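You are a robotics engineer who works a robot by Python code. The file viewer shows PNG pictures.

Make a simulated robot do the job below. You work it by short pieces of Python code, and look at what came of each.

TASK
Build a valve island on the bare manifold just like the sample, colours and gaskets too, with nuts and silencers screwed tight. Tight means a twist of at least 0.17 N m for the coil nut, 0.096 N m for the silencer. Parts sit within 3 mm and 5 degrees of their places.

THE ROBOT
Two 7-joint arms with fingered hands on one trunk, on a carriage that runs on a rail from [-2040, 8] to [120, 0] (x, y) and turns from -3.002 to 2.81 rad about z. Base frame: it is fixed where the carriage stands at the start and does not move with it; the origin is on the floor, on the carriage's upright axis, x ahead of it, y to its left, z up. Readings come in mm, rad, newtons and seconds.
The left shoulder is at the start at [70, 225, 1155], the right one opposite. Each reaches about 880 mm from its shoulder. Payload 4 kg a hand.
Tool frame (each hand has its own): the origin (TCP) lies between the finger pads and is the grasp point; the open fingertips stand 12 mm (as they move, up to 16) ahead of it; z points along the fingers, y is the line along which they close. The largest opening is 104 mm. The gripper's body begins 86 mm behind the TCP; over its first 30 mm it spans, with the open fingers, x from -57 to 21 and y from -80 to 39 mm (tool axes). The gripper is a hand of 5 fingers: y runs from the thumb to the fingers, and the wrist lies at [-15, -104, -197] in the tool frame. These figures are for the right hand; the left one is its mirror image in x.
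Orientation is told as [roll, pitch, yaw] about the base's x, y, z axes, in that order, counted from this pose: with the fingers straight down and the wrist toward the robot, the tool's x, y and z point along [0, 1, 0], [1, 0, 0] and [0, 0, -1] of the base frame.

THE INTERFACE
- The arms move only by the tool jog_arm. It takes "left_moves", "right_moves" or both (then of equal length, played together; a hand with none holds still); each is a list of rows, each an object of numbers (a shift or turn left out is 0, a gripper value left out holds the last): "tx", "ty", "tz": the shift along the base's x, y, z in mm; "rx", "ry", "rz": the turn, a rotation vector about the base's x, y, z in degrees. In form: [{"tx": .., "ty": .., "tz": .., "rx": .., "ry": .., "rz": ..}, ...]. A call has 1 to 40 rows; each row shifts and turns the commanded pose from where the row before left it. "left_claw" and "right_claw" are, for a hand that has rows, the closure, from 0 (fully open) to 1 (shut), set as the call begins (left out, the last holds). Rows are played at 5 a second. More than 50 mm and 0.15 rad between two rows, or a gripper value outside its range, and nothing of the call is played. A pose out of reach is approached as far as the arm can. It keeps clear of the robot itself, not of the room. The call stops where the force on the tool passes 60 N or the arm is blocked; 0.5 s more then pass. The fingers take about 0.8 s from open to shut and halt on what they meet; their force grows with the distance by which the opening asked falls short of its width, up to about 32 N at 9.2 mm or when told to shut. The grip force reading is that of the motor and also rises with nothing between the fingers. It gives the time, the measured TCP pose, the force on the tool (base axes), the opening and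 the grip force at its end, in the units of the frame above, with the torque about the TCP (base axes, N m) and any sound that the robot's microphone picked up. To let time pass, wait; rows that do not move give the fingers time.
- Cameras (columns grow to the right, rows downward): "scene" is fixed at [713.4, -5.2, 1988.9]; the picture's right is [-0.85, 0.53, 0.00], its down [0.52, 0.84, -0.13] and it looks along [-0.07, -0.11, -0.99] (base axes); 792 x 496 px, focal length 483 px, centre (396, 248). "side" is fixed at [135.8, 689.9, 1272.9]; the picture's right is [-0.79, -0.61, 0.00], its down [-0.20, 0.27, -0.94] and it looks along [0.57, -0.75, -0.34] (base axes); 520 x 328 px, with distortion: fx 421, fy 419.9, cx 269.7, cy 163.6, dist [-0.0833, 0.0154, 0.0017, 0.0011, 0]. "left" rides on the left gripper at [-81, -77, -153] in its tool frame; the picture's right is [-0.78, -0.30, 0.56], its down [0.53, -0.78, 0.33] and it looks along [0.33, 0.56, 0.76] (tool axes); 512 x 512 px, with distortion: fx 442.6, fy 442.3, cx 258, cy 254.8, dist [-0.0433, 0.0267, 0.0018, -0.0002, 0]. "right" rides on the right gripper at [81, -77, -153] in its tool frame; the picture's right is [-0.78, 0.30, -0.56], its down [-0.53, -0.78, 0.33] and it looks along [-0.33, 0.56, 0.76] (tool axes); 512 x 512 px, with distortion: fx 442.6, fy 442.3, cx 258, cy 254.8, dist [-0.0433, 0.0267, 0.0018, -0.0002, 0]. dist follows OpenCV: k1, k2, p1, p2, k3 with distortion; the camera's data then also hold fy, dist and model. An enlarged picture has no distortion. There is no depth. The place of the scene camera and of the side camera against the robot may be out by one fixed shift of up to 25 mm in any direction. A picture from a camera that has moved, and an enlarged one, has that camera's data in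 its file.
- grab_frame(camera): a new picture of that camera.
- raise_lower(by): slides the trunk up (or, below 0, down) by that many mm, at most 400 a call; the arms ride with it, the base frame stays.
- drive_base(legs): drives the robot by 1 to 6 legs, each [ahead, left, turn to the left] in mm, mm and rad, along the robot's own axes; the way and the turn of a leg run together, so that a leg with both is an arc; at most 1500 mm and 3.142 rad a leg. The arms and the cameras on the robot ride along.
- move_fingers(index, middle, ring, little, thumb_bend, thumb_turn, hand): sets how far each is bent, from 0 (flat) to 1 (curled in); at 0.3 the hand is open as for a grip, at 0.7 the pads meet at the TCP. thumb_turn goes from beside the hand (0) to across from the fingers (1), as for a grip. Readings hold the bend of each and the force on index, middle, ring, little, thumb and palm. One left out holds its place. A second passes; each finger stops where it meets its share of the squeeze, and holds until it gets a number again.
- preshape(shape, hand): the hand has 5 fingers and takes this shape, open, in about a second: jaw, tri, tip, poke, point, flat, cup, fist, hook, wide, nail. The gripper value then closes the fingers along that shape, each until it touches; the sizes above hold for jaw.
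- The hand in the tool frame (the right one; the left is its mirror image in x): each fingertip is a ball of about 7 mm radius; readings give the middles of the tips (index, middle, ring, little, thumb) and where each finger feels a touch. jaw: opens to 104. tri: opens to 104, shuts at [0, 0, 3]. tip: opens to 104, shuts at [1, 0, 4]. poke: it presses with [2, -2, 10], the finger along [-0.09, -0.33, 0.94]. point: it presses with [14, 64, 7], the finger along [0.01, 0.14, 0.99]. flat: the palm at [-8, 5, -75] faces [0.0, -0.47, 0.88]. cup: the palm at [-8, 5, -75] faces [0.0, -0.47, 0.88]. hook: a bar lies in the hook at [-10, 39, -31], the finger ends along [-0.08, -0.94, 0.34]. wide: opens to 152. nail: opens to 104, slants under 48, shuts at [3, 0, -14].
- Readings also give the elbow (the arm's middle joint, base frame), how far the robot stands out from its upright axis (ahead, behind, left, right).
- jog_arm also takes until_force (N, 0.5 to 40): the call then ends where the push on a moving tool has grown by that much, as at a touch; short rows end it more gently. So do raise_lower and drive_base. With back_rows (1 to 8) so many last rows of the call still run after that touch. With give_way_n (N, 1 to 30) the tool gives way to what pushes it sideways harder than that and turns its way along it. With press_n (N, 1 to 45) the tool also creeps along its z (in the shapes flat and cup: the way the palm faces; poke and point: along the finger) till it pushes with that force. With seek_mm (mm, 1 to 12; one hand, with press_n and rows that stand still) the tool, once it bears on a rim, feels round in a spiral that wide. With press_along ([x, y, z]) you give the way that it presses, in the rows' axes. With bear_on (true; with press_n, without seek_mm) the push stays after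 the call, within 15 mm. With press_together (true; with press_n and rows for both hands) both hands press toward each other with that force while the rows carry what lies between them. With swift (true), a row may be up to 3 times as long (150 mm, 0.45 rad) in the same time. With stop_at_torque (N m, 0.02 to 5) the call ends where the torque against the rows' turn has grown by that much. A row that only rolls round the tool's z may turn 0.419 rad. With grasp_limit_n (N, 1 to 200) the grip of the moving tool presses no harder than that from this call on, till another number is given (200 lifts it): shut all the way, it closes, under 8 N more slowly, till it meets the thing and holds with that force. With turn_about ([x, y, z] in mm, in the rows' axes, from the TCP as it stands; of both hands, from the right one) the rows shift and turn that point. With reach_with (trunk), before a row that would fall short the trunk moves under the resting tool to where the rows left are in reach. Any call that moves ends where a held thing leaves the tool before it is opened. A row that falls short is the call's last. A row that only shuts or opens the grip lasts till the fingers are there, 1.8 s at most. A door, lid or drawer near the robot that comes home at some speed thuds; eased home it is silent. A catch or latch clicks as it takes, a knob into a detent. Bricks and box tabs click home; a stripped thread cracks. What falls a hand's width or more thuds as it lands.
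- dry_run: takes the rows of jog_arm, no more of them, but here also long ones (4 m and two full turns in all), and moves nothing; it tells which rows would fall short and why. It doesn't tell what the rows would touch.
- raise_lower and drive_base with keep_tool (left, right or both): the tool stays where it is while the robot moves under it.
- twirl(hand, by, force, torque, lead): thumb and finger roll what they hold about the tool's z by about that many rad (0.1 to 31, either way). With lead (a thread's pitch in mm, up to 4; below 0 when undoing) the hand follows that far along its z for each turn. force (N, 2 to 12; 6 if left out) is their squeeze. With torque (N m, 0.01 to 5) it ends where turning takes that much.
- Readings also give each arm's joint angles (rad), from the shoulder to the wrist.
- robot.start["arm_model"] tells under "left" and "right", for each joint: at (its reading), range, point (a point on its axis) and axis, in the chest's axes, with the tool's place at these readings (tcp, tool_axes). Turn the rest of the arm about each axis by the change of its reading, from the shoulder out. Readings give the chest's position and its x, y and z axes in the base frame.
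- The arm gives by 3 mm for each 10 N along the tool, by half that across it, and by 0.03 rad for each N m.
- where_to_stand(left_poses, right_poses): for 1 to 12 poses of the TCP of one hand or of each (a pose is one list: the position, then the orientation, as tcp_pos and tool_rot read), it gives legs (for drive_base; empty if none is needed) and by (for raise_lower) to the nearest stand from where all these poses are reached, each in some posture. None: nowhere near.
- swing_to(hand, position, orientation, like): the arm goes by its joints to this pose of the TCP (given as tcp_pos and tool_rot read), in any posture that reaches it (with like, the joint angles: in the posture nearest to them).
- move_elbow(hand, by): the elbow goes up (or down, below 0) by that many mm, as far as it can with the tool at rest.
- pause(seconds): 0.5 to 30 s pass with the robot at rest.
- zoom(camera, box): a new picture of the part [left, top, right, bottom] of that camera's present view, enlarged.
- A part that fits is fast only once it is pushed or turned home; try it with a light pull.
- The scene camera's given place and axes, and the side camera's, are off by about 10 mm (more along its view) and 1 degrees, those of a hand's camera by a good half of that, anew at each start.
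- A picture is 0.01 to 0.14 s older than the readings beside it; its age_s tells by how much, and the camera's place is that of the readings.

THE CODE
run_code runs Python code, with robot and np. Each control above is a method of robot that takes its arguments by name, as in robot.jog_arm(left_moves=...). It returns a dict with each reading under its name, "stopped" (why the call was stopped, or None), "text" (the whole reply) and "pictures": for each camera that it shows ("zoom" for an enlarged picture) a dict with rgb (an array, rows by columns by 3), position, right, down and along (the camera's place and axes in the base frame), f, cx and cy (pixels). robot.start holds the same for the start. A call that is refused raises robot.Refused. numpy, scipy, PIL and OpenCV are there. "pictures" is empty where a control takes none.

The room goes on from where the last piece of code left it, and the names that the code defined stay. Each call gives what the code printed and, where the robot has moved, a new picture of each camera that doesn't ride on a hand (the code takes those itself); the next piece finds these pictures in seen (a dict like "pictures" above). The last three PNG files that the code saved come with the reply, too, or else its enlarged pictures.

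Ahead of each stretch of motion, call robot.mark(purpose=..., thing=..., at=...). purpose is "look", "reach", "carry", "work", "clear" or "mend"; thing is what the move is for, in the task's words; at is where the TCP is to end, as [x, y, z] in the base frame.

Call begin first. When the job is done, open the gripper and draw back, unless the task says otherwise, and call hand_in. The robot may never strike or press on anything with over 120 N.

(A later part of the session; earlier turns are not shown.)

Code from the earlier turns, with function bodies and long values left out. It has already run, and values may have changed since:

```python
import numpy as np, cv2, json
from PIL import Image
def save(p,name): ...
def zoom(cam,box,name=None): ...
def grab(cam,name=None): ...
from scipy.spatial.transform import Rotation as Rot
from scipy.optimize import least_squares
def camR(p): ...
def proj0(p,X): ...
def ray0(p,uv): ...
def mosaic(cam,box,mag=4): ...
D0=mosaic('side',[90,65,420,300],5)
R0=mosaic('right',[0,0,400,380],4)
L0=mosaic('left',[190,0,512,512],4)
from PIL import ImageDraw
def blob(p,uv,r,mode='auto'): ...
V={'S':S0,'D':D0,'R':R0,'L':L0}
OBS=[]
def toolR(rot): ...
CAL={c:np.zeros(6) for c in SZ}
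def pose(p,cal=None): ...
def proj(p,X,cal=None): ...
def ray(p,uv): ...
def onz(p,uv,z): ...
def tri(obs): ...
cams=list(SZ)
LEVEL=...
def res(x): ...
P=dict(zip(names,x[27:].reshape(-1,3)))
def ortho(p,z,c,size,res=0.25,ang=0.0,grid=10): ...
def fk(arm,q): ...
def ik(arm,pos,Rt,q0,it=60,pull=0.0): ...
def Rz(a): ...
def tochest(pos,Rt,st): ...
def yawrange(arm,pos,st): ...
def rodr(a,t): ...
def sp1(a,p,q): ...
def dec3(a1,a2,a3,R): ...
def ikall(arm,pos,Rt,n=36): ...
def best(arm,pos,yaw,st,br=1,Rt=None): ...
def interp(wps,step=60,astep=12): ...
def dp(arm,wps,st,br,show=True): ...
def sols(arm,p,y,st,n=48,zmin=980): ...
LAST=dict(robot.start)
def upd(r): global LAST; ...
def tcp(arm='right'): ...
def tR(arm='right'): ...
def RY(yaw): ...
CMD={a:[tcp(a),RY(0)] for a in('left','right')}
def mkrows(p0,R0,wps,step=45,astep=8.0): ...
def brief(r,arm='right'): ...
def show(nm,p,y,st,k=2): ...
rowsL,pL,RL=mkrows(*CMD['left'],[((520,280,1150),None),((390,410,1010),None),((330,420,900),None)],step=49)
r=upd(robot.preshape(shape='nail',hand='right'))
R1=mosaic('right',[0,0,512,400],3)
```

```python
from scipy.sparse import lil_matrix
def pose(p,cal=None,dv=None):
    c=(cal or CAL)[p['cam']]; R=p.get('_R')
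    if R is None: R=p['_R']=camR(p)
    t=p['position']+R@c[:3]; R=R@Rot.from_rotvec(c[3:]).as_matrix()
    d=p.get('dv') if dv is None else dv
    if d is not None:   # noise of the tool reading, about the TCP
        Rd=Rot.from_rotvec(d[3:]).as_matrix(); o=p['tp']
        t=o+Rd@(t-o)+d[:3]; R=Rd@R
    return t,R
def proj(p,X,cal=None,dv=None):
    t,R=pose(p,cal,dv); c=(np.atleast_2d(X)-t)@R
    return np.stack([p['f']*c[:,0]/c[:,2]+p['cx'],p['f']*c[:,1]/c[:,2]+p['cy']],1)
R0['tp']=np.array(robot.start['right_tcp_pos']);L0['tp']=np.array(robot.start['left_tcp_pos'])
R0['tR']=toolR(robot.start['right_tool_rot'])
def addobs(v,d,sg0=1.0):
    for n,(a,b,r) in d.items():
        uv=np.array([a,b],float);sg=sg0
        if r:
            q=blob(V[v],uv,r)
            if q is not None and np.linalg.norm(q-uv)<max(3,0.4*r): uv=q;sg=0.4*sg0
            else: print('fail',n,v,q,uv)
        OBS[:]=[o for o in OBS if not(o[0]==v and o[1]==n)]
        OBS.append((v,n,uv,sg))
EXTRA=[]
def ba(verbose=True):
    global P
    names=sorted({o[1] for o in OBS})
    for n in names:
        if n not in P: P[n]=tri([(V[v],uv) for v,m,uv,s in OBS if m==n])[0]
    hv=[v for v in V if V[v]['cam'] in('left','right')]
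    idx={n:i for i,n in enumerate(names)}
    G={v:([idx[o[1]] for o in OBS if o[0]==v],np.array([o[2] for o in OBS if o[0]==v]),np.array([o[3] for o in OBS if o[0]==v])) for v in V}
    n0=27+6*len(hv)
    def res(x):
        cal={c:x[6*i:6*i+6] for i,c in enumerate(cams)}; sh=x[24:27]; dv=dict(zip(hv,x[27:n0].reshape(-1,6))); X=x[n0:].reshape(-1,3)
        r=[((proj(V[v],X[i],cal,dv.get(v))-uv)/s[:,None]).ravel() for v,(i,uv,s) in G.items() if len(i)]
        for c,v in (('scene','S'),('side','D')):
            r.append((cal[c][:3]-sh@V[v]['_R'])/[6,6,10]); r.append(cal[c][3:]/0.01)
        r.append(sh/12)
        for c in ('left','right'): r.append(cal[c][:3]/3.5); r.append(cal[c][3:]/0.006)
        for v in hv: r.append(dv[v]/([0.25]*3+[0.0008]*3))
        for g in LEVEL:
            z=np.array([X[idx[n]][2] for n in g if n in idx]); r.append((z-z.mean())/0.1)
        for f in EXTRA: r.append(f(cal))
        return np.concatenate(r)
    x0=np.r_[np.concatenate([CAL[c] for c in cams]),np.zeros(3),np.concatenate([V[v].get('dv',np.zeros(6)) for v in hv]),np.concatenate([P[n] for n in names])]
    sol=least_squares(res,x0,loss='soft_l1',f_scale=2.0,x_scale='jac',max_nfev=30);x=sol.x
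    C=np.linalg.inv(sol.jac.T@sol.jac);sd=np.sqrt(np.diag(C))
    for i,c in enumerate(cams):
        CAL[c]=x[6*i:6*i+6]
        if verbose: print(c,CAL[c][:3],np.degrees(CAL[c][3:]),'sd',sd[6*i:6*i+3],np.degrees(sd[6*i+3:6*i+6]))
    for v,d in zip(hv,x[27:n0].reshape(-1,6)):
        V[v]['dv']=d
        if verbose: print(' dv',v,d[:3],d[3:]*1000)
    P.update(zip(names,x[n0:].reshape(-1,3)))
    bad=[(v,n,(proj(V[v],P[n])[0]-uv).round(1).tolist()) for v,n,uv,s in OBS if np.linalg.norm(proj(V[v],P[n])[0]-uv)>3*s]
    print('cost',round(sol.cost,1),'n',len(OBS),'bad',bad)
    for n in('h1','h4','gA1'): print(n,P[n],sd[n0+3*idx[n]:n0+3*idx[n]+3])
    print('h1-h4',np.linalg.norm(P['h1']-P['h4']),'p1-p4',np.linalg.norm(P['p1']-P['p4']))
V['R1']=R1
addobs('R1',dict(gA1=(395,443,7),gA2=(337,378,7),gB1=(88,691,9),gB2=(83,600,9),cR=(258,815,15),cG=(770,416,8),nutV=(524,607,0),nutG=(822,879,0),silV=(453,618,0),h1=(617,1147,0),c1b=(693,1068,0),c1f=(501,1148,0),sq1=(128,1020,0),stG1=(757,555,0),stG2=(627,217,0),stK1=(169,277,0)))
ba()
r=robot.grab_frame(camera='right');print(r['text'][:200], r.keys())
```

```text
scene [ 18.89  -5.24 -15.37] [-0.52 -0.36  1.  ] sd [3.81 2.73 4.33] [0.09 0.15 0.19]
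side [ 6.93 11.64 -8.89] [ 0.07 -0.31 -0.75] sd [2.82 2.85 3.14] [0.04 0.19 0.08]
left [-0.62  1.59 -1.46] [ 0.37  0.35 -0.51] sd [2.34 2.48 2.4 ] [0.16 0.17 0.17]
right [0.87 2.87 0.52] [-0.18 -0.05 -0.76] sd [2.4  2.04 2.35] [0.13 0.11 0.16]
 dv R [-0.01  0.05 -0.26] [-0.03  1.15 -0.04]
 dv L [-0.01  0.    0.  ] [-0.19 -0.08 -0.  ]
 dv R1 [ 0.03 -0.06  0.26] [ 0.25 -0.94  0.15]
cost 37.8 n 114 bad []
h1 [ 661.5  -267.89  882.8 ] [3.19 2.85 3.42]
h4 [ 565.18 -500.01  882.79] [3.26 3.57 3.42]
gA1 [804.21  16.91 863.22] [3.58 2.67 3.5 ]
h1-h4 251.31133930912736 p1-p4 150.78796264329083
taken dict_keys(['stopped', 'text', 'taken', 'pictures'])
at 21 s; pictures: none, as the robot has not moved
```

```python
def stand():
    cp=np.array(LAST['chest position']);ax=np.array(LAST['chest axes'])
    return (cp[0],np.arctan2(ax[0][1],ax[0][0]),cp[2])
def world(q,st=None,arm='right'):
    st=st or stand();p,R,pts,ax=fk(arm,q);Rc=Rz(st[1]);o=np.array([st[0],0,st[2]])
    return Rc@p+o,Rc@R,pts@Rc.T+o
st=stand();print(st)
show('gA',(803,34,1010),3.8,st,4)
q0=np.array(LAST['right_joint angles'])
s=[o for o in sols('right',(803,34,1010),3.8,st,n=72) if o[1][5]<0 and o[1][2]<0.9 and o[1][0]>-0.5]
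q1=max(s,key=lambda o:o[0])[1]
for t in np.linspace(0,1,11):
    p,R,pts=world(q0+(q1-q0)*t); print(round(t,1),p.round(),'z',R[:,2],'wrist',pts[5].round(),'elbow',pts[3].round(),'cam',(p+R@[81,-77,-153]).round())
```

```text
(np.float64(58.0), np.float64(0.35287186228521117), np.float64(1154.8))
   gA    3   0.73 [ 1.72  0.63 -1.65  1.36  1.12 -1.27  1.09] [ 532. -261. 1195.]
   gA    3   0.70 [ 1.84  0.61 -1.86  1.36  1.24 -1.17  1.14] [ 527. -257. 1228.]
   gA    3   0.63 [ 1.59  0.62 -1.43  1.36  1.   -1.37  1.03] [ 534. -259. 1162.]
   gA    3   0.54 [ 1.46  0.6  -1.22  1.36  0.88 -1.46  0.97] [ 535. -252. 1129.]
0.0 [ 555. -173. 1199.] z [ 0. -0. -1.] wrist [ 462. -223. 1397.] elbow [ 437. -433. 1155.] cam [ 455. -124. 1352.]
0.1 [ 530.  -67. 1212.] z [-0.3   0.4  -0.86] wrist [ 499. -201. 1388.] elbow [ 452. -418. 1157.] cam [ 482.  -93. 1393.]
0.2 [ 498.   13. 1261.] z [-0.6   0.67 -0.44] wrist [ 533. -175. 1376.] elbow [ 466. -402. 1159.] cam [ 534.  -77. 1424.]
0.3 [ 498.   64. 1332.] z [-0.64  0.75  0.15] wrist [ 564. -147. 1361.] elbow [ 479. -385. 1163.] cam [ 605.  -65. 1420.]
0.4 [ 547.   94. 1394.] z [-0.32  0.71  0.63] wrist [ 591. -119. 1342.] elbow [ 490. -368. 1167.] cam [ 669.  -49. 1374.]
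0.5 [ 636.  113. 1413.] z [0.24 0.6  0.76] wrist [ 616.  -90. 1321.] elbow [ 500. -350. 1173.] cam [ 701.  -25. 1301.]
0.6 [ 734.  122. 1376.] z [0.74 0.47 0.48] wrist [ 637.  -63. 1298.] elbow [ 509. -332. 1179.] cam [ 695.    3. 1234.]
0.7 [ 811.  121. 1292.] z [ 0.95  0.32 -0.06] wrist [ 655.  -39. 1274.] elbow [ 516. -314. 1186.] cam [ 672.   35. 1196.]
0.8 [ 847.  105. 1186.] z [ 0.79  0.16 -0.59] wrist [ 671.  -18. 1251.] elbow [ 522. -296. 1194.] cam [ 661.   69. 1185.]
0.9 [ 841.   74. 1085.] z [ 0.41  0.04 -0.91] wrist [ 686.   -0. 1228.] elbow [ 526. -278. 1202.] cam [ 679.   98. 1181.]
1.0 [ 803.   34. 1010.] z [-0. -0. -1.] wrist [ 700.   12. 1207.] elbow [ 529. -259. 1211.] cam [ 721.  110. 1163.]
at 21 s; pictures: none, as the robot has not moved
```

```python
robot.mark(purpose='reach',thing='gasket',at=[803,34,1000])
try:
    r=upd(robot.swing_to(hand='right',position=[803,34,1000],orientation=[0,0,float(np.radians(3.8))],like=[float(a) for a in q1]));brief(r);print(r['right_elbow'])
except robot.Refused as e: print('refused',e)
```

```text
t 28.1 stop: None | pos [804.2, 34.4, 1000.2] rot [0.29, -0.23, 4.01] F [-0.1, 0.2, -0.1] T [0.03, -0.01, -0.05] w 97.8 g 0.0 ff [0.0, 0.0, 0.0, 0.0, 0.1, 0.0] q [1.73, 0.63, -1.7, 1.36, 1.13, -1.24, 1.11]
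[530.6, -258.8, 1196.9]
at 28 s; pictures: scene, side
```

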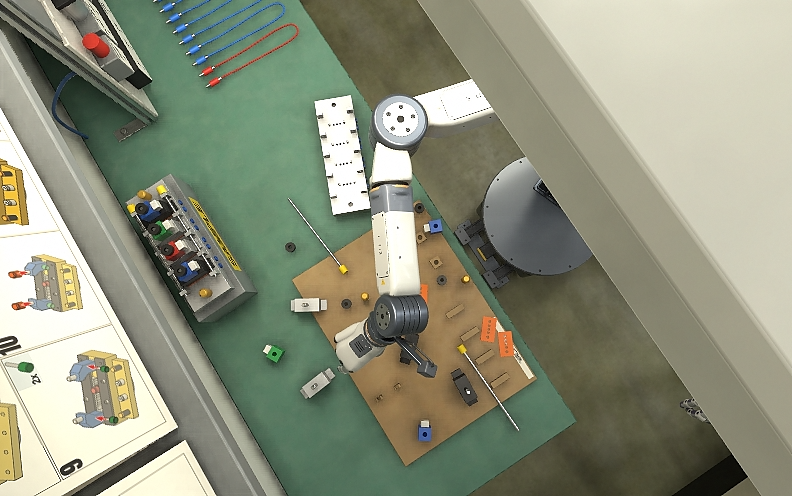

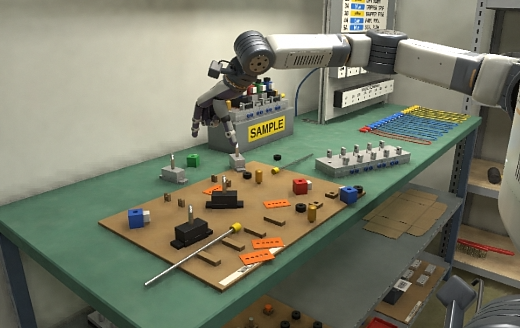

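```python
def hand(box=(0,0,512,512),mag=3):
    p=mosaic('right',list(box),mag)
    # tool pose that belongs to the picture, from the camera's data
    Rt=camR(p)@RCT.T; p['tR']=Rt; p['tp']=p['position']-Rt@TCT
    return p
RCT=R0['tR'].T@camR(R0); TCT=R0['tR'].T@(R0['position']-R0['tp'])
print(RCT,TCT, R1['tR'].T@camR(R1), R1['tR'].T@(R1['position']-R1['tp']))
R2=hand();save(R2,'a.png');print(R2['tp'],tcp())
```

```text
[[-0.78 -0.54 -0.33]
 [ 0.3  -0.78  0.56]
 [-0.56  0.33  0.76]] [  81.3  -76.7 -152.7] [[-0.78 -0.54 -0.33]
 [ 0.3  -0.78  0.56]
 [-0.56  0.33  0.76]] [  80.63  -76.38 -152.38]
[803.16  34.02 998.38] [ 804.2   34.4 1000.2]
at 35 s; pictures: a.png
```

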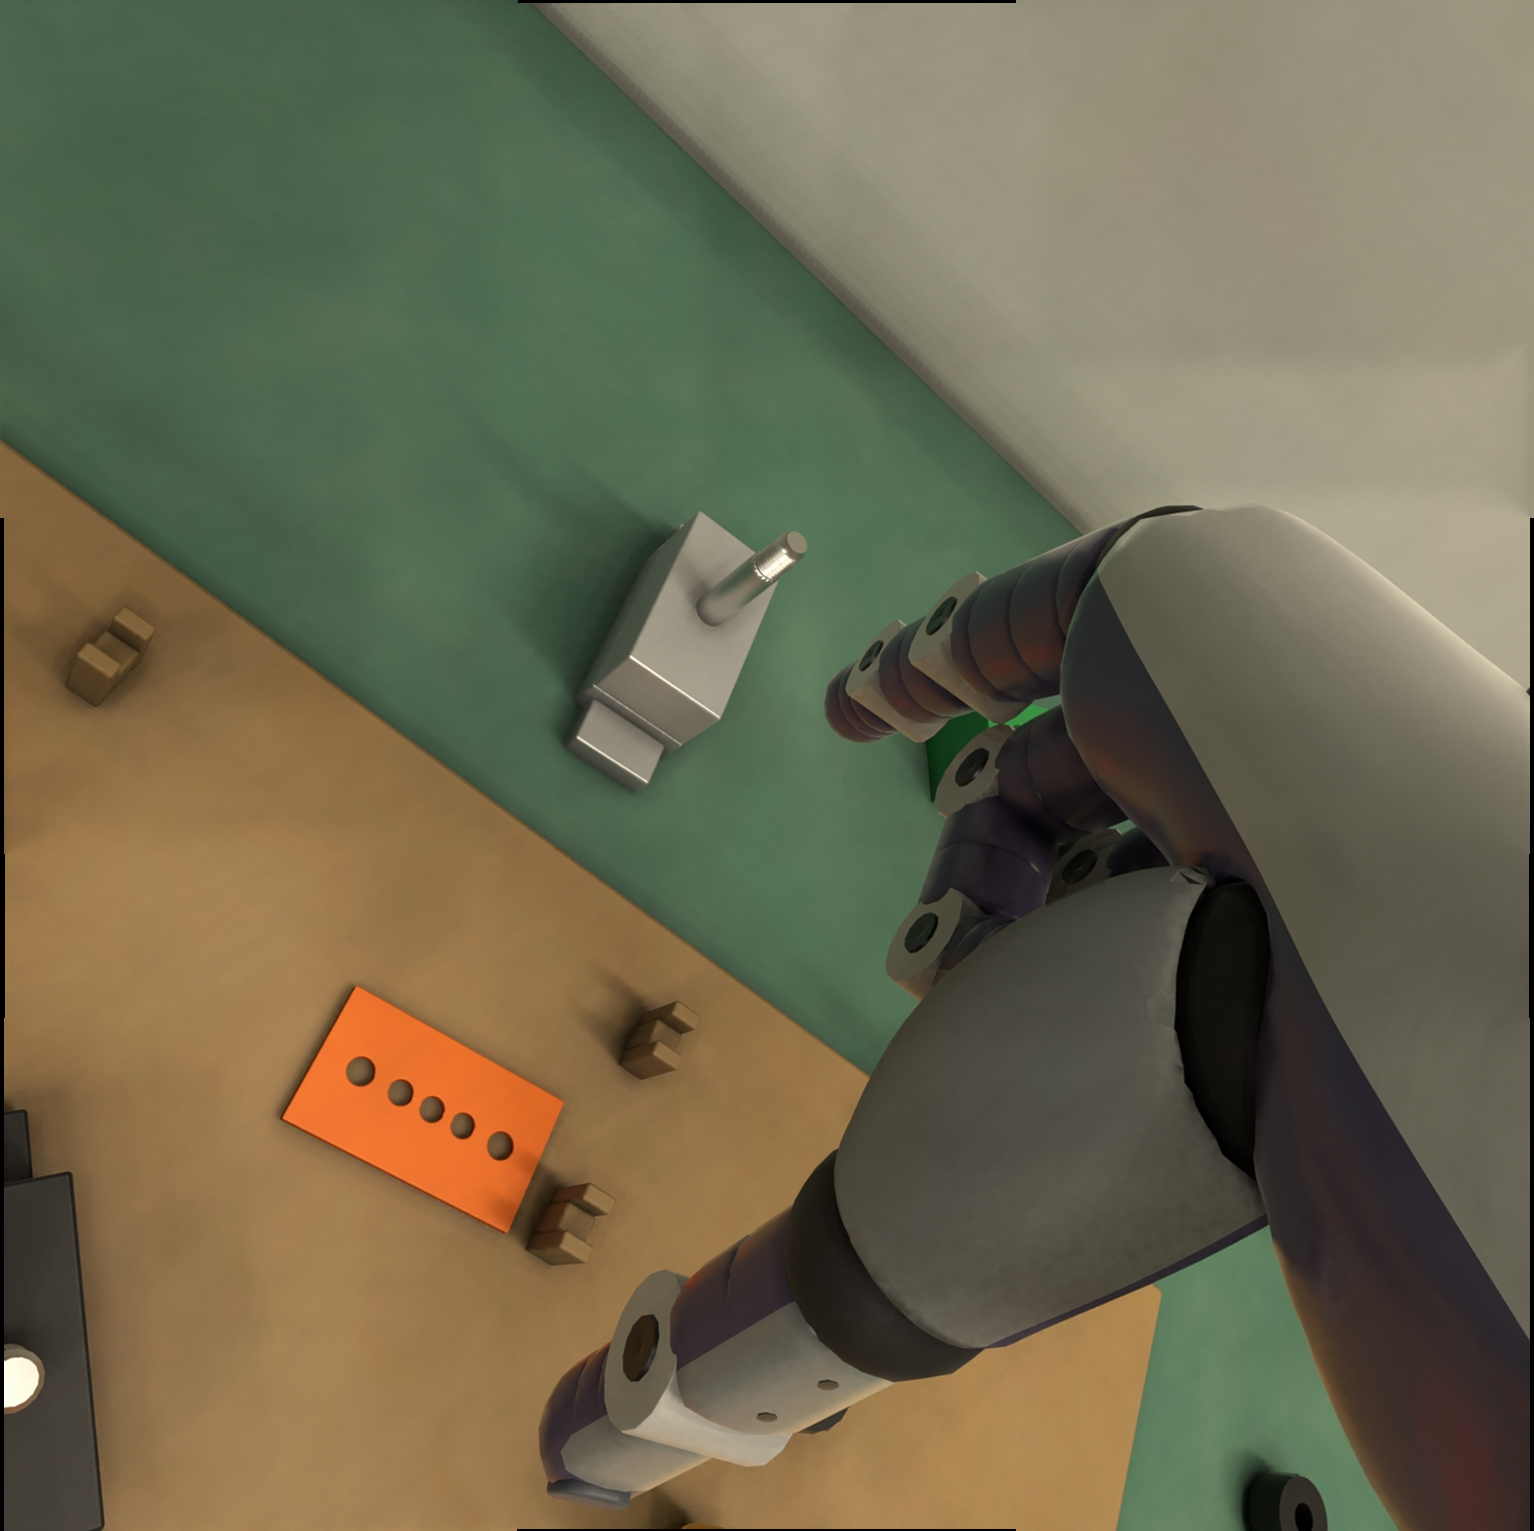

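```python
def settle(n=12):
    prev=None
    for i in range(n):
        p=robot.grab_frame(camera='right')['pictures']['right']
        cur=np.r_[p['position'],p['along'],p['right']]
        if prev is not None and np.allclose(cur,prev): break
        prev=cur
    return i
def hand(box=(0,0,512,512),mag=3):
    settle()
    p=mosaic('right',list(box),mag)
    Rt=camR(p)@RCT.T; p['tR']=Rt; p['tp']=p['position']-Rt@TCT
    return p
TCT=np.array([81,-76.6,-152.6])
for i in range(3):
    p=robot.grab_frame(camera='right')['pictures']['right'];print(p['position'],np.array(p['along'])*1000)
print(R2['position'],R2['along']*1000)
R2=hand();V['R2']=R2
print(R2['position'],R2['tp'],R2['rgb'].shape)
addobs('R2',dict(gA1=(500,1145,14),gA2=(360,1071,14),stG2=(796,545,0),nutG=(1303,1517,0)))
ba()
```

```text
[ 720.4  109.1 1151.1] [ 580.3 -291.3 -760.6]
[ 720.4  109.1 1151.1] [ 580.3 -291.3 -760.6]
[ 720.4  109.1 1151.1] [ 580.3 -291.3 -760.6]
[ 720.4  109.1 1151.1] [ 580.3 -291.3 -760.6]
[ 720.4  109.1 1151.1] [803.03  34.31 998.48] (1531, 1534, 3)
scene [ 20.25  -6.13 -12.77] [-0.51 -0.33  1.07] sd [2.91 2.02 2.64] [0.08 0.14 0.06]
side [ 7.76 10.69 -6.9 ] [ 0.08 -0.25 -0.72] sd [1.72 2.6  1.9 ] [0.04 0.07 0.04]
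left [-0.06  2.82 -2.41] [ 0.4   0.37 -0.45] sd [2.05 1.76 2.16] [0.12 0.15 0.11]
right [-0.34  3.12 -0.45] [-0.23 -0.02 -0.73] sd [1.87 1.56 2.12] [0.07 0.07 0.07]
 dv R [-0.    0.08 -0.27] [ 0.15  1.02 -0.13]
 dv L [-0.02  0.    0.  ] [-0.19 -0.09 -0.02]
 dv R1 [ 0.02 -0.11  0.26] [ 0.27 -0.98 -0.04]
 dv R2 [ 0.01  0.02 -0.  ] [-0.22  0.08  0.27]
cost 39.0 n 118 bad []
h1 [ 659.15 -267.18  884.49] [1.39 1.34 2.63]
h4 [ 562.93 -498.36  884.48] [1.46 1.43 2.63]
gA1 [801.65  16.43 864.96] [1.35 1.36 2.63]
h1-h4 250.40406942687224 p1-p4 150.2411477311517
at 44 s; pictures: 164_zoom.png, 165_zoom.png, 166_zoom.png
```

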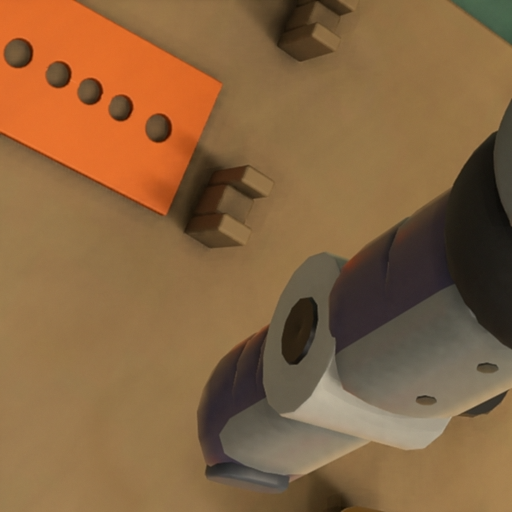

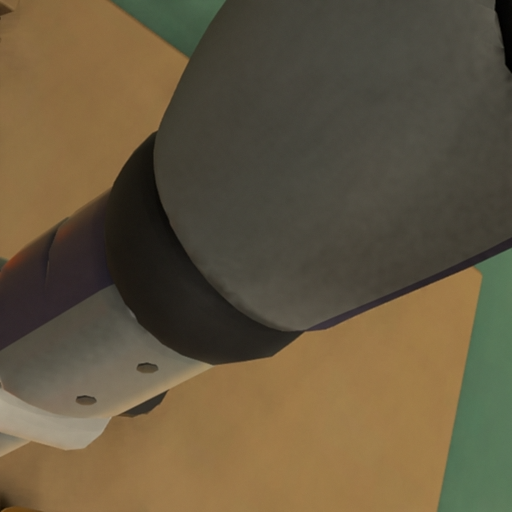

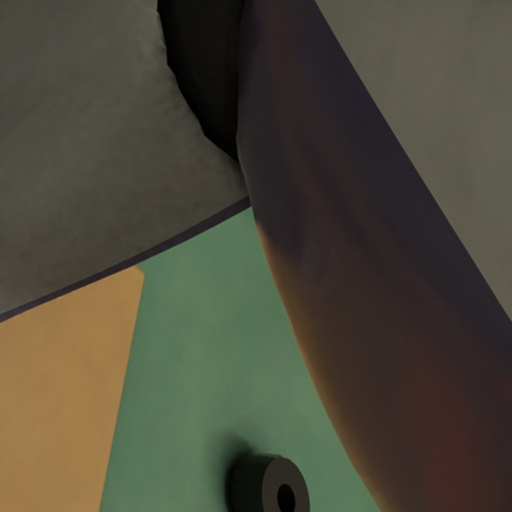

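```python
def t2w(p,x):
    """tool point -> base, for the tool pose of hand view p (with its fitted noise)"""
    X=p['tp']+np.atleast_2d(x)@p['tR'].T
    d=p.get('dv')
    if d is not None: X=p['tp']+(X-p['tp'])@Rot.from_rotvec(d[3:]).as_matrix().T+d[:3]
    return X
def crop(p,c,half,scale=1,marks=(),circles=(),lines=()):
    x0,y0=int(c[0]-half),int(c[1]-half)
    I=Image.fromarray(np.array(p['rgb'])).crop((x0,y0,x0+2*half,y0+2*half)).resize((int(2*half*scale),)*2,Image.BICUBIC)
    d=ImageDraw.Draw(I);f=lambda q:((q[0]-x0+0.5)*scale-0.5,(q[1]-y0+0.5)*scale-0.5)
    for q in marks:
        a,b=f(q);d.line([(a-5,b),(a+5,b)],fill=(0,255,255));d.line([(a,b-5),(a,b+5)],fill=(0,255,255))
    for q,r in circles:
        a,b=f(q);d.ellipse([a-r*scale,b-r*scale,a+r*scale,b+r*scale],outline=(0,255,0))
    for L in lines: d.line([f(q) for q in L],fill=(255,0,255))
    return I
def hcat(Is,name='a.png'):
    W=sum(i.width for i in Is);H=max(i.height for i in Is);O=Image.new('RGB',(W,H));x=0
    for i in Is: O.paste(i,(x,0));x+=i.width
    O.save(name)
ft=np.array(LAST['right_fingertips']);print(ft)
Is=[]
for i in(0,4):
    X=t2w(R2,ft[i]);uv=proj(R2,X)[0];dist=np.linalg.norm(X-pose(R2)[0]);Is.append(crop(R2,uv,100,2.5,[uv],[(uv,7*R2['f']/dist)]));print(uv,dist)
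hcat(Is)
zg=P['gA1'][2]
cs=onz(R2,[(356,986),(564,1102),(508,1233),(282,1118)],zg);print(cs,[np.linalg.norm(cs[i]-cs[i-1]) for i in range(4)],np.linalg.norm(P['gA1']-P['gA2']))
hcat([crop(D0,(890,930),110,4),crop(D0,(1290,470),110,4)],'b.png')
```

```text
[[ -0.2  57.6   1.9]
 [ -8.9  -3.  -47.7]
 [-25.2  -7.  -55. ]
 [-35.6  -8.4 -61.1]
 [ -0.6 -59.3   1.6]]
[874.51 685.78] 220.80085461927735
[ 620.6  1413.14] 174.25873613881365
[[814.21  63.13 864.96]
 [817.97   7.6  864.96]
 [786.54   5.33 864.96]
 [782.79  61.02 864.96]] [np.float64(31.48696914479268), np.float64(55.66372078707294), np.float64(31.51210509439967), np.float64(55.82105076582428)] 35.969621992757745
at 44 s; pictures: a.png, b.png
```

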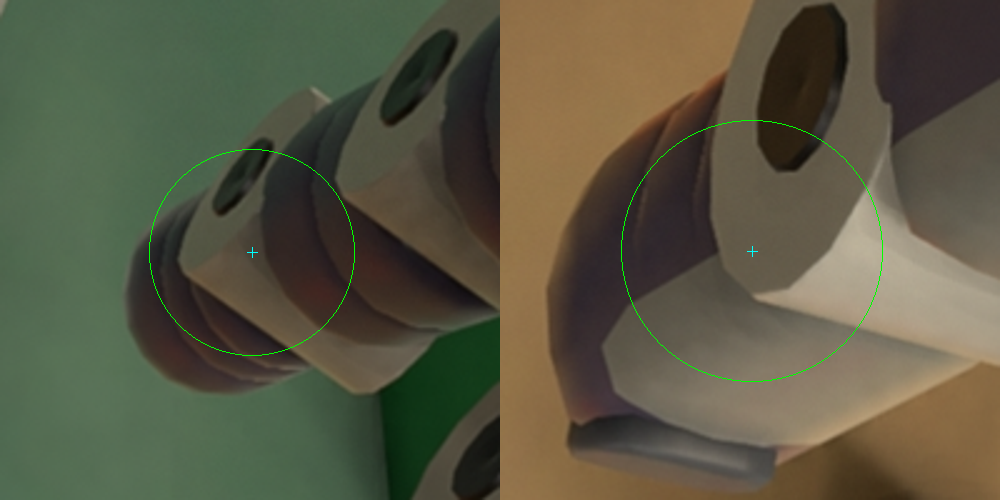

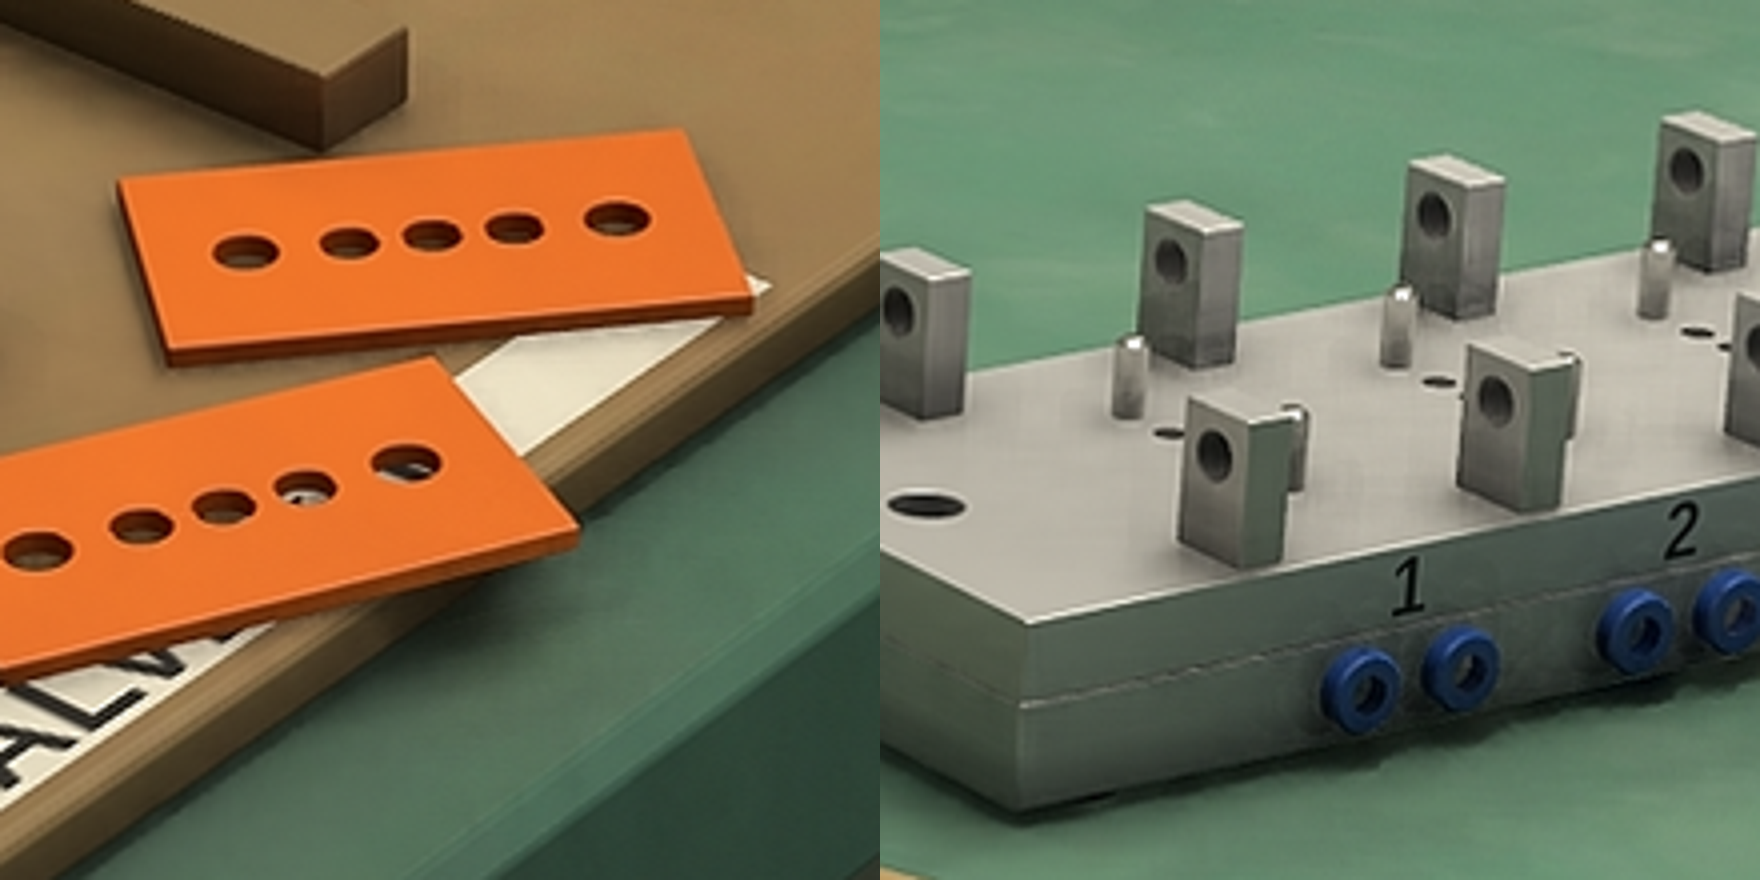

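```python
CMD['right']=[np.array([803,34,1000.]),RY(3.8)]
def go(wps,claw=None,step=45,astep=8.0,still=0,dry=False,quiet=False,**kw):
    rows,p,R=mkrows(*CMD['right'],wps,step,astep) if wps else ([],*CMD['right'])
    rows+= [dict(tx=0.0)]*still
    if dry:
        t=robot.dry_run(right_moves=rows)['text'];print(len(rows),t.split('right fingertips')[0]);return t
    if claw is not None: kw['right_claw']=float(claw)
    r=upd(robot.jog_arm(right_moves=rows,**kw))
    if r['stopped'] or any(k in kw for k in('press_n','until_force','give_way_n','stop_at_torque','turn_about')):
        CMD['right']=[tcp(),R if not r['stopped'] or all(abs(x.get('rz',0))+abs(x.get('rx',0))+abs(x.get('ry',0))<1e-6 for x in rows) else tR()]
        if not(r['stopped'] or 'press_n' in kw or 'give_way_n' in kw or 'turn_about' in kw): CMD['right']=[p,R]
    else: CMD['right']=[p,R]
    if not quiet:
        brief(r)
        ex=[l for l in r['text'].split('\n') if not l.startswith(('left_','right_','t:','trunk','robot x','stands','chest'))]
        if ex: print('   ',ex)
    return r
robot.mark(purpose='reach',thing='gasket',at=[800,34,885])
r=go([((800.4,34.3,892),3.9)],claw=0.6,step=25,still=1)
print(r['right_fingertips'])
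R3=hand((100,200,420,500),3);save(R3,'a.png');print(R3['tp'])
```

```text
t 46.1 stop: None | pos [799.4, 34.1, 893.1] rot [0.17, -0.23, 4.13] F [0.2, 0.0, 0.2] T [-0.03, 0.03, 0.0] w 41.1 g 0.1 ff [0.0, 0.0, 0.0, 0.0, 0.0, 0.1] q [1.56, 0.62, -1.75, 1.37, 0.98, -1.1, 1.23]
    ["right joints allow a turn about the tool's z of: [1.396, -1.745]"]
[[1.3, 27.5, -14.0], [-8.8, -4.5, -46.3], [-25.2, -7.0, -55.0], [-35.6, -8.4, -61.1], [0.5, -29.0, -14.9]]
[799.8   35.46 892.12]
at 46 s; pictures: scene, side, a.png
```

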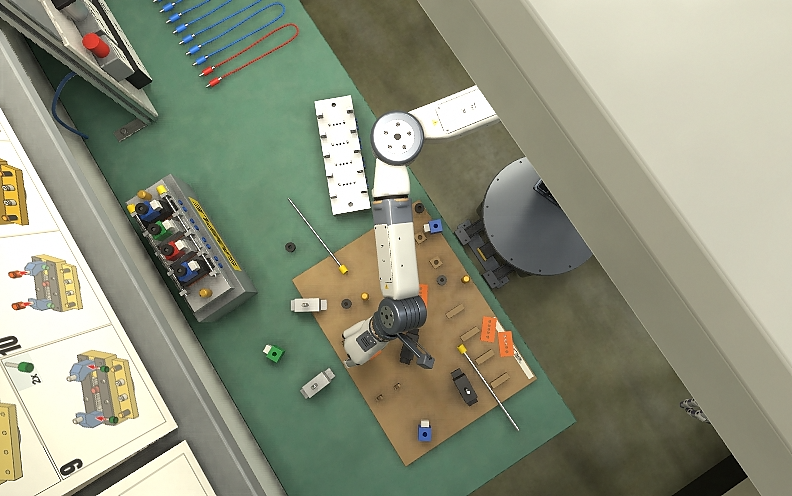

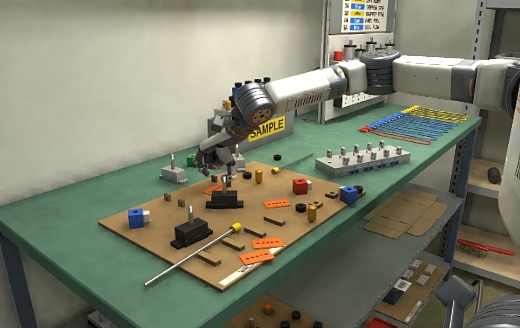

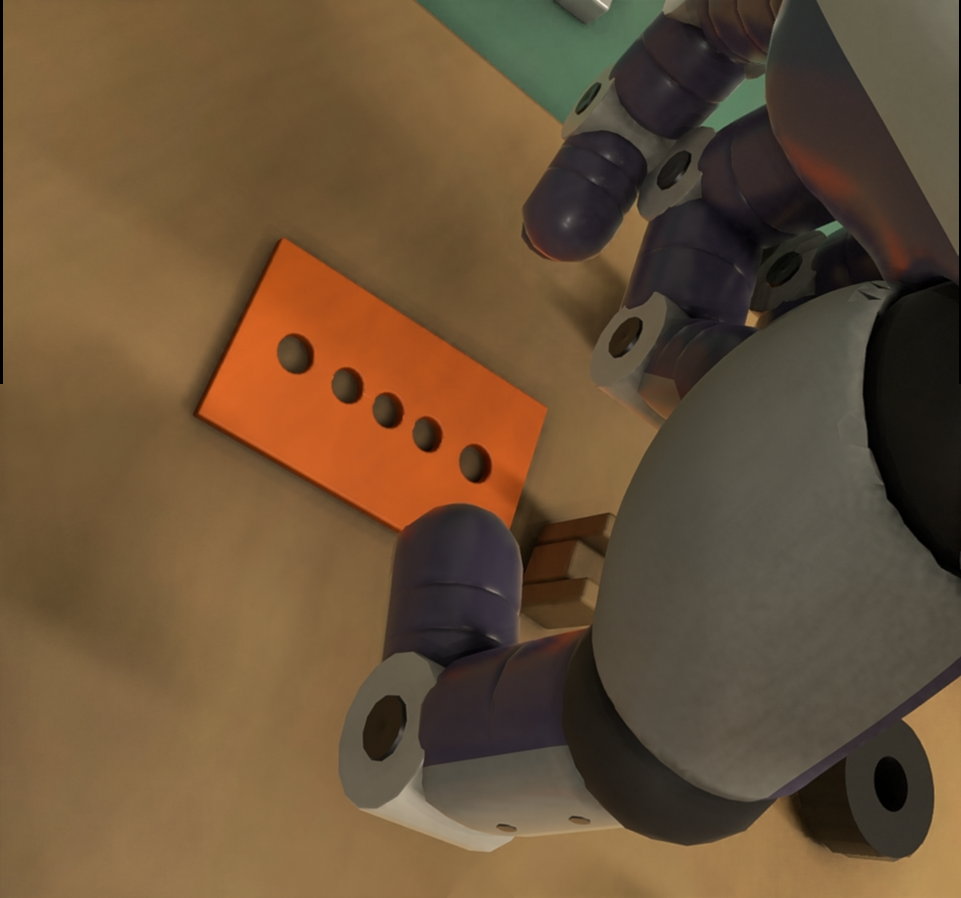

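```python
V['R3']=R3
addobs('R3',dict(gA1=(475,463,17),gA2=(295,354,19),nutV=(890,783,0)))
addobs('R2',dict(gAa=(356,986,0),gAb=(564,1102,0),gAd=(282,1118,0)))
addobs('R3',dict(gAa=(281,238,0),gAb=(548,409,0),gAd=(196,411,0)))
LEVEL[1]+=['gAa','gAb','gAd']
ba()
ft=np.array(LAST['right_fingertips']);Is=[]
for i in(0,4):
    X=t2w(R3,ft[i]);uv=proj(R3,X)[0];dist=np.linalg.norm(X-pose(R3)[0]);Is.append(crop(R3,uv,100,2.5,[uv],[(uv,7*R3['f']/dist)]));print(uv,dist)
hcat(Is)
print((P['gA1']+P['gA2'])/2)
```

```text
scene [ 19.89  -6.23 -13.05] [-0.52 -0.32  1.07] sd [2.9  2.01 2.63] [0.08 0.14 0.06]
side [ 7.53 10.6  -7.03] [ 0.07 -0.25 -0.71] sd [1.72 2.58 1.88] [0.04 0.07 0.04]
left [-0.    2.64 -2.42] [ 0.4   0.35 -0.44] sd [2.05 1.75 2.15] [0.11 0.15 0.11]
right [-0.19  3.34 -0.32] [-0.19 -0.02 -0.71] sd [1.87 1.55 2.12] [0.06 0.07 0.07]
 dv R [ 0.    0.09 -0.28] [ 0.12  1.21 -0.1 ]
 dv L [-0.02  0.    0.  ] [-0.18 -0.09 -0.02]
 dv R1 [ 0.03 -0.1   0.27] [ 0.23 -0.91 -0.12]
 dv R2 [0.16 0.19 0.07] [-0.12 -0.13  0.18]
 dv R3 [-0.16 -0.18 -0.07] [-0.03  0.05  0.13]
cost 42.5 n 127 bad []
h1 [ 659.39 -267.26  884.39] [1.39 1.33 2.61]
h4 [ 563.11 -498.47  884.38] [1.46 1.41 2.61]
gA1 [801.95  16.43 864.94] [1.33 1.36 2.6 ]
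h1-h4 250.45400307580897 p1-p4 150.26571020529946
[582.29 190.92] 191.0159957980461
[469.9  559.54] 165.75553029401354
[800.75  34.37 864.96]
at 46 s; pictures: a.png
```

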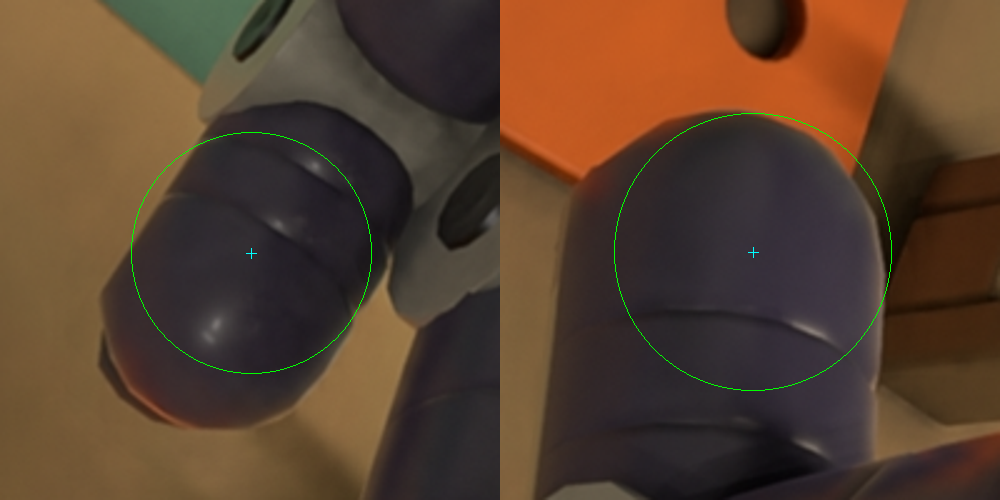

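```python
robot.mark(purpose='reach',thing='gasket',at=[802,33,860])
r=go([((801.8,33.4,868),3.9)],step=13)
r=go([],still=2,press_n=3)
print(r['right_fingertips'],[k for k in r if 'touch' in k])
R4=hand((130,230,350,450),3);save(R4,'a.png');print(R4['tp'])
```

```text
t 46.8 stop: None | pos [803.6, 33.4, 869.6] rot [0.17, -0.23, 4.13] F [0.3, 0.8, 0.0] T [0.03, 0.03, 0.03] w 41.4 g 0.0 ff [0.0, 0.0, 0.1, 0.1, 0.1, 0.0] q [1.51, 0.61, -1.75, 1.34, 0.95, -1.06, 1.25]
    ["right joints allow a turn about the tool's z of: [1.396, -1.745]"]
t 47.5 stop: None | pos [802.0, 34.4, 866.9] rot [0.17, -0.23, 4.13] F [0.5, -0.2, 0.0] T [-0.03, 0.01, 0.0] w 41.4 g 0.0 ff [0.1, 0.1, 0.1, 0.0, 0.0, 0.1] q [1.51, 0.61, -1.75, 1.34, 0.94, -1.06, 1.25]
    ["right joints allow a turn about the tool's z of: [1.396, -1.745]"]
[[1.3, 27.5, -14.0], [-8.8, -4.5, -46.3], [-25.2, -7.0, -55.0], [-35.6, -8.4, -61.1], [0.5, -29.0, -14.9]] []
[802.58  33.73 866.3 ]
at 48 s; pictures: scene, side, a.png
```

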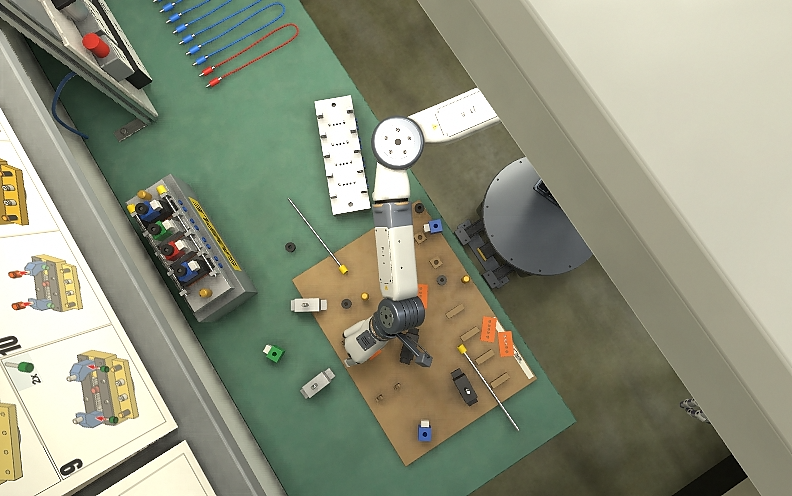

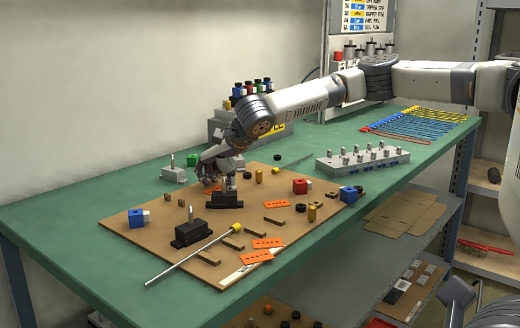

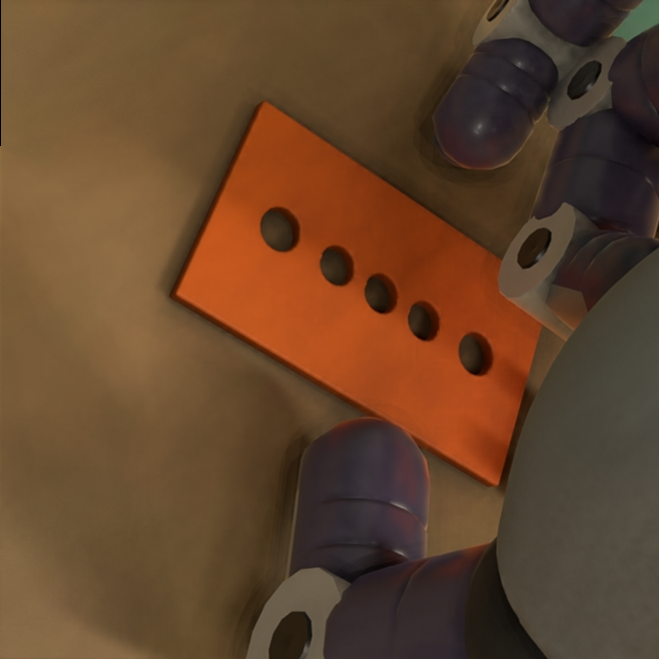

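```python
V['R4']=R4
addobs('R4',dict(gA1=(475,354,19),gA2=(280,229,21),gAa=(261,101,0),gAd=(172,292,0)))
r=go([],still=9,press_n=3)
print(r['text'][r['text'].find('right_tcp'):r['text'].find('trunk')])
```

```text
t 49.5 stop: None | pos [802.9, 33.7, 861.0] rot [0.11, -0.4, 4.07] F [0.0, -0.5, 3.3] T [0.0, -0.04, -0.03] w 41.2 g 0.0 ff [2.5, 0.0, 0.0, 0.0, 0.5, 0.0] q [1.5, 0.61, -1.75, 1.34, 0.93, -1.05, 1.26]
    ["right joints allow a turn about the tool's z of: [1.396, -1.745]"]
right_tcp_pos: [802.9, 33.7, 861.0]
right_tool_rot: [0.002, -0.007, 0.071]
right_contact_force: [0.0, -0.5, 3.3]
right_mean force: [-0.02, -0.2, 1.56]
right_wrist_torque: [0.0, -0.04, -0.03]
right_gripper_width: 41.2
right_gripper_force: 0.0
right_shape: nail
right_bend: [0.64, 0.93, 0.95, 0.96, 0.42, 1.0]
right_finger forces: [2.5, 0.0, 0.0, 0.0, 0.5, 0.0]
right_fingertips: [[1.0, 28.8, -14.5], [-8.8, -4.5, -46.3], [-25.2, -7.0, -55.0], [-35.6, -8.4, -61.1], [0.5, -29.0, -14.9]]
right_touch: [[5.6, 24.3, -6.6], -, -, -, [-1.8, -24.5, -6.9]]
right_joint angles: [1.497, 0.609, -1.752, 1.335, 0.93, -1.051, 1.257]
right_elbow: [533.3, -256.0, 1130.5]
right joints allow a turn about the tool's z of: [1.396, -1.745]
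at 50 s; pictures: scene, side
```

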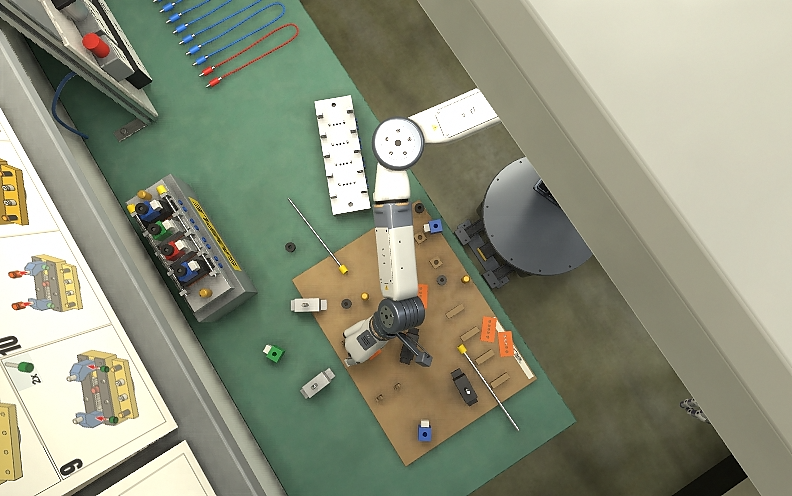

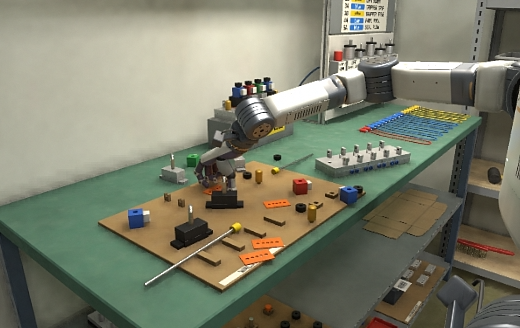

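```python
def touch(r):
    print('   tips',r['right_fingertips'][0],r['right_fingertips'][1],r['right_fingertips'][4],'touch',r.get('right_touch'))
robot.mark(purpose='reach',thing='gasket',at=[802,34,861])
r=go([],still=1,claw=1.0,press_n=3,grasp_limit_n=5);touch(r)
R5=hand((130,230,350,450),3);save(R5,'a.png');print(R5['tp'])
```

```text
t 50.3 stop: None | pos [802.9, 33.8, 860.7] rot [0.17, -0.29, 3.95] F [0.0, 0.2, 2.2] T [-0.01, 0.02, 0.0] w 30.0 g 0.0 ff [2.4, 0.1, 0.0, 0.1, 1.8, 0.0] q [1.5, 0.61, -1.75, 1.34, 0.93, -1.05, 1.26]
    ["right joints allow a turn about the tool's z of: [1.396, -1.745]"]
   tips [2.2, 19.7, -14.7] [-8.8, -4.5, -46.3] [1.1, -23.5, -14.5] touch [[4.0, 14.9, -6.8], None, None, None, [-1.8, -22.5, -7.0]]
[801.73  33.58 860.01]
at 50 s; pictures: scene, side, a.png
```

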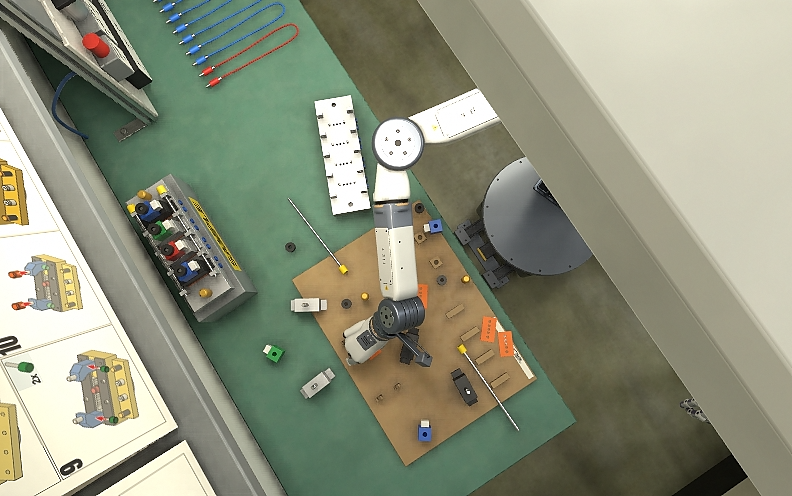

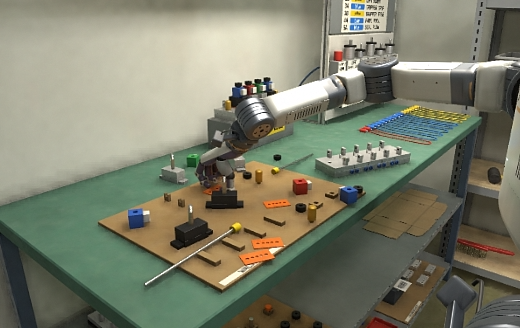

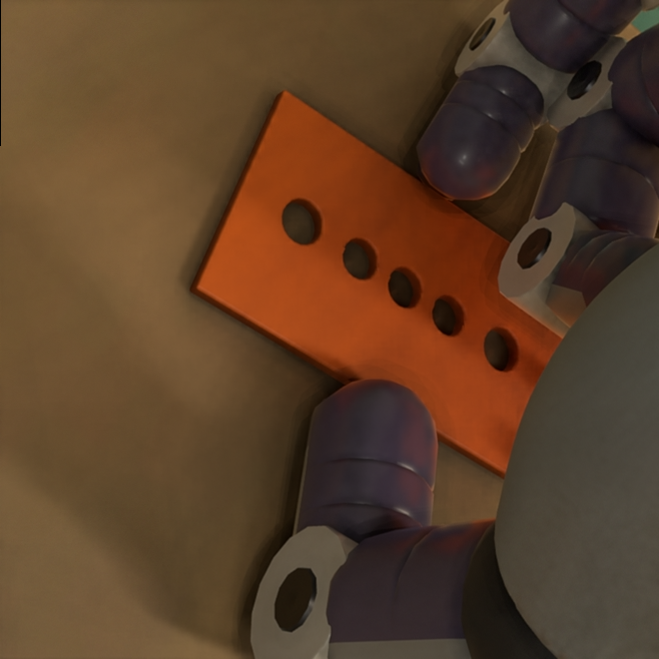

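```python
r=go([],still=3,claw=1.0,press_n=3,grasp_limit_n=5);touch(r)
R6=hand((130,230,350,450),3);save(R6,'a.png');print(R6['tp'])
```

```text
t 51.4 stop: None | pos [802.5, 33.9, 861.2] rot [0.17, -0.29, 4.07] F [-0.5, 0.1, 3.3] T [0.0, 0.01, 0.02] w 26.6 g 4.9 ff [7.7, 0.1, 0.0, 0.0, 6.7, 0.0] q [1.5, 0.61, -1.75, 1.34, 0.93, -1.05, 1.25]
    ["right joints allow a turn about the tool's z of: [1.396, -1.745]"]
   tips [2.2, 19.7, -14.7] [-8.5, -4.7, -54.7] [1.1, -23.5, -14.5] touch [[-0.3, 15.2, -8.4], None, None, None, [-0.9, -15.9, -6.7]]
[801.24  33.64 860.39]
at 51 s; pictures: scene, side, a.png
```

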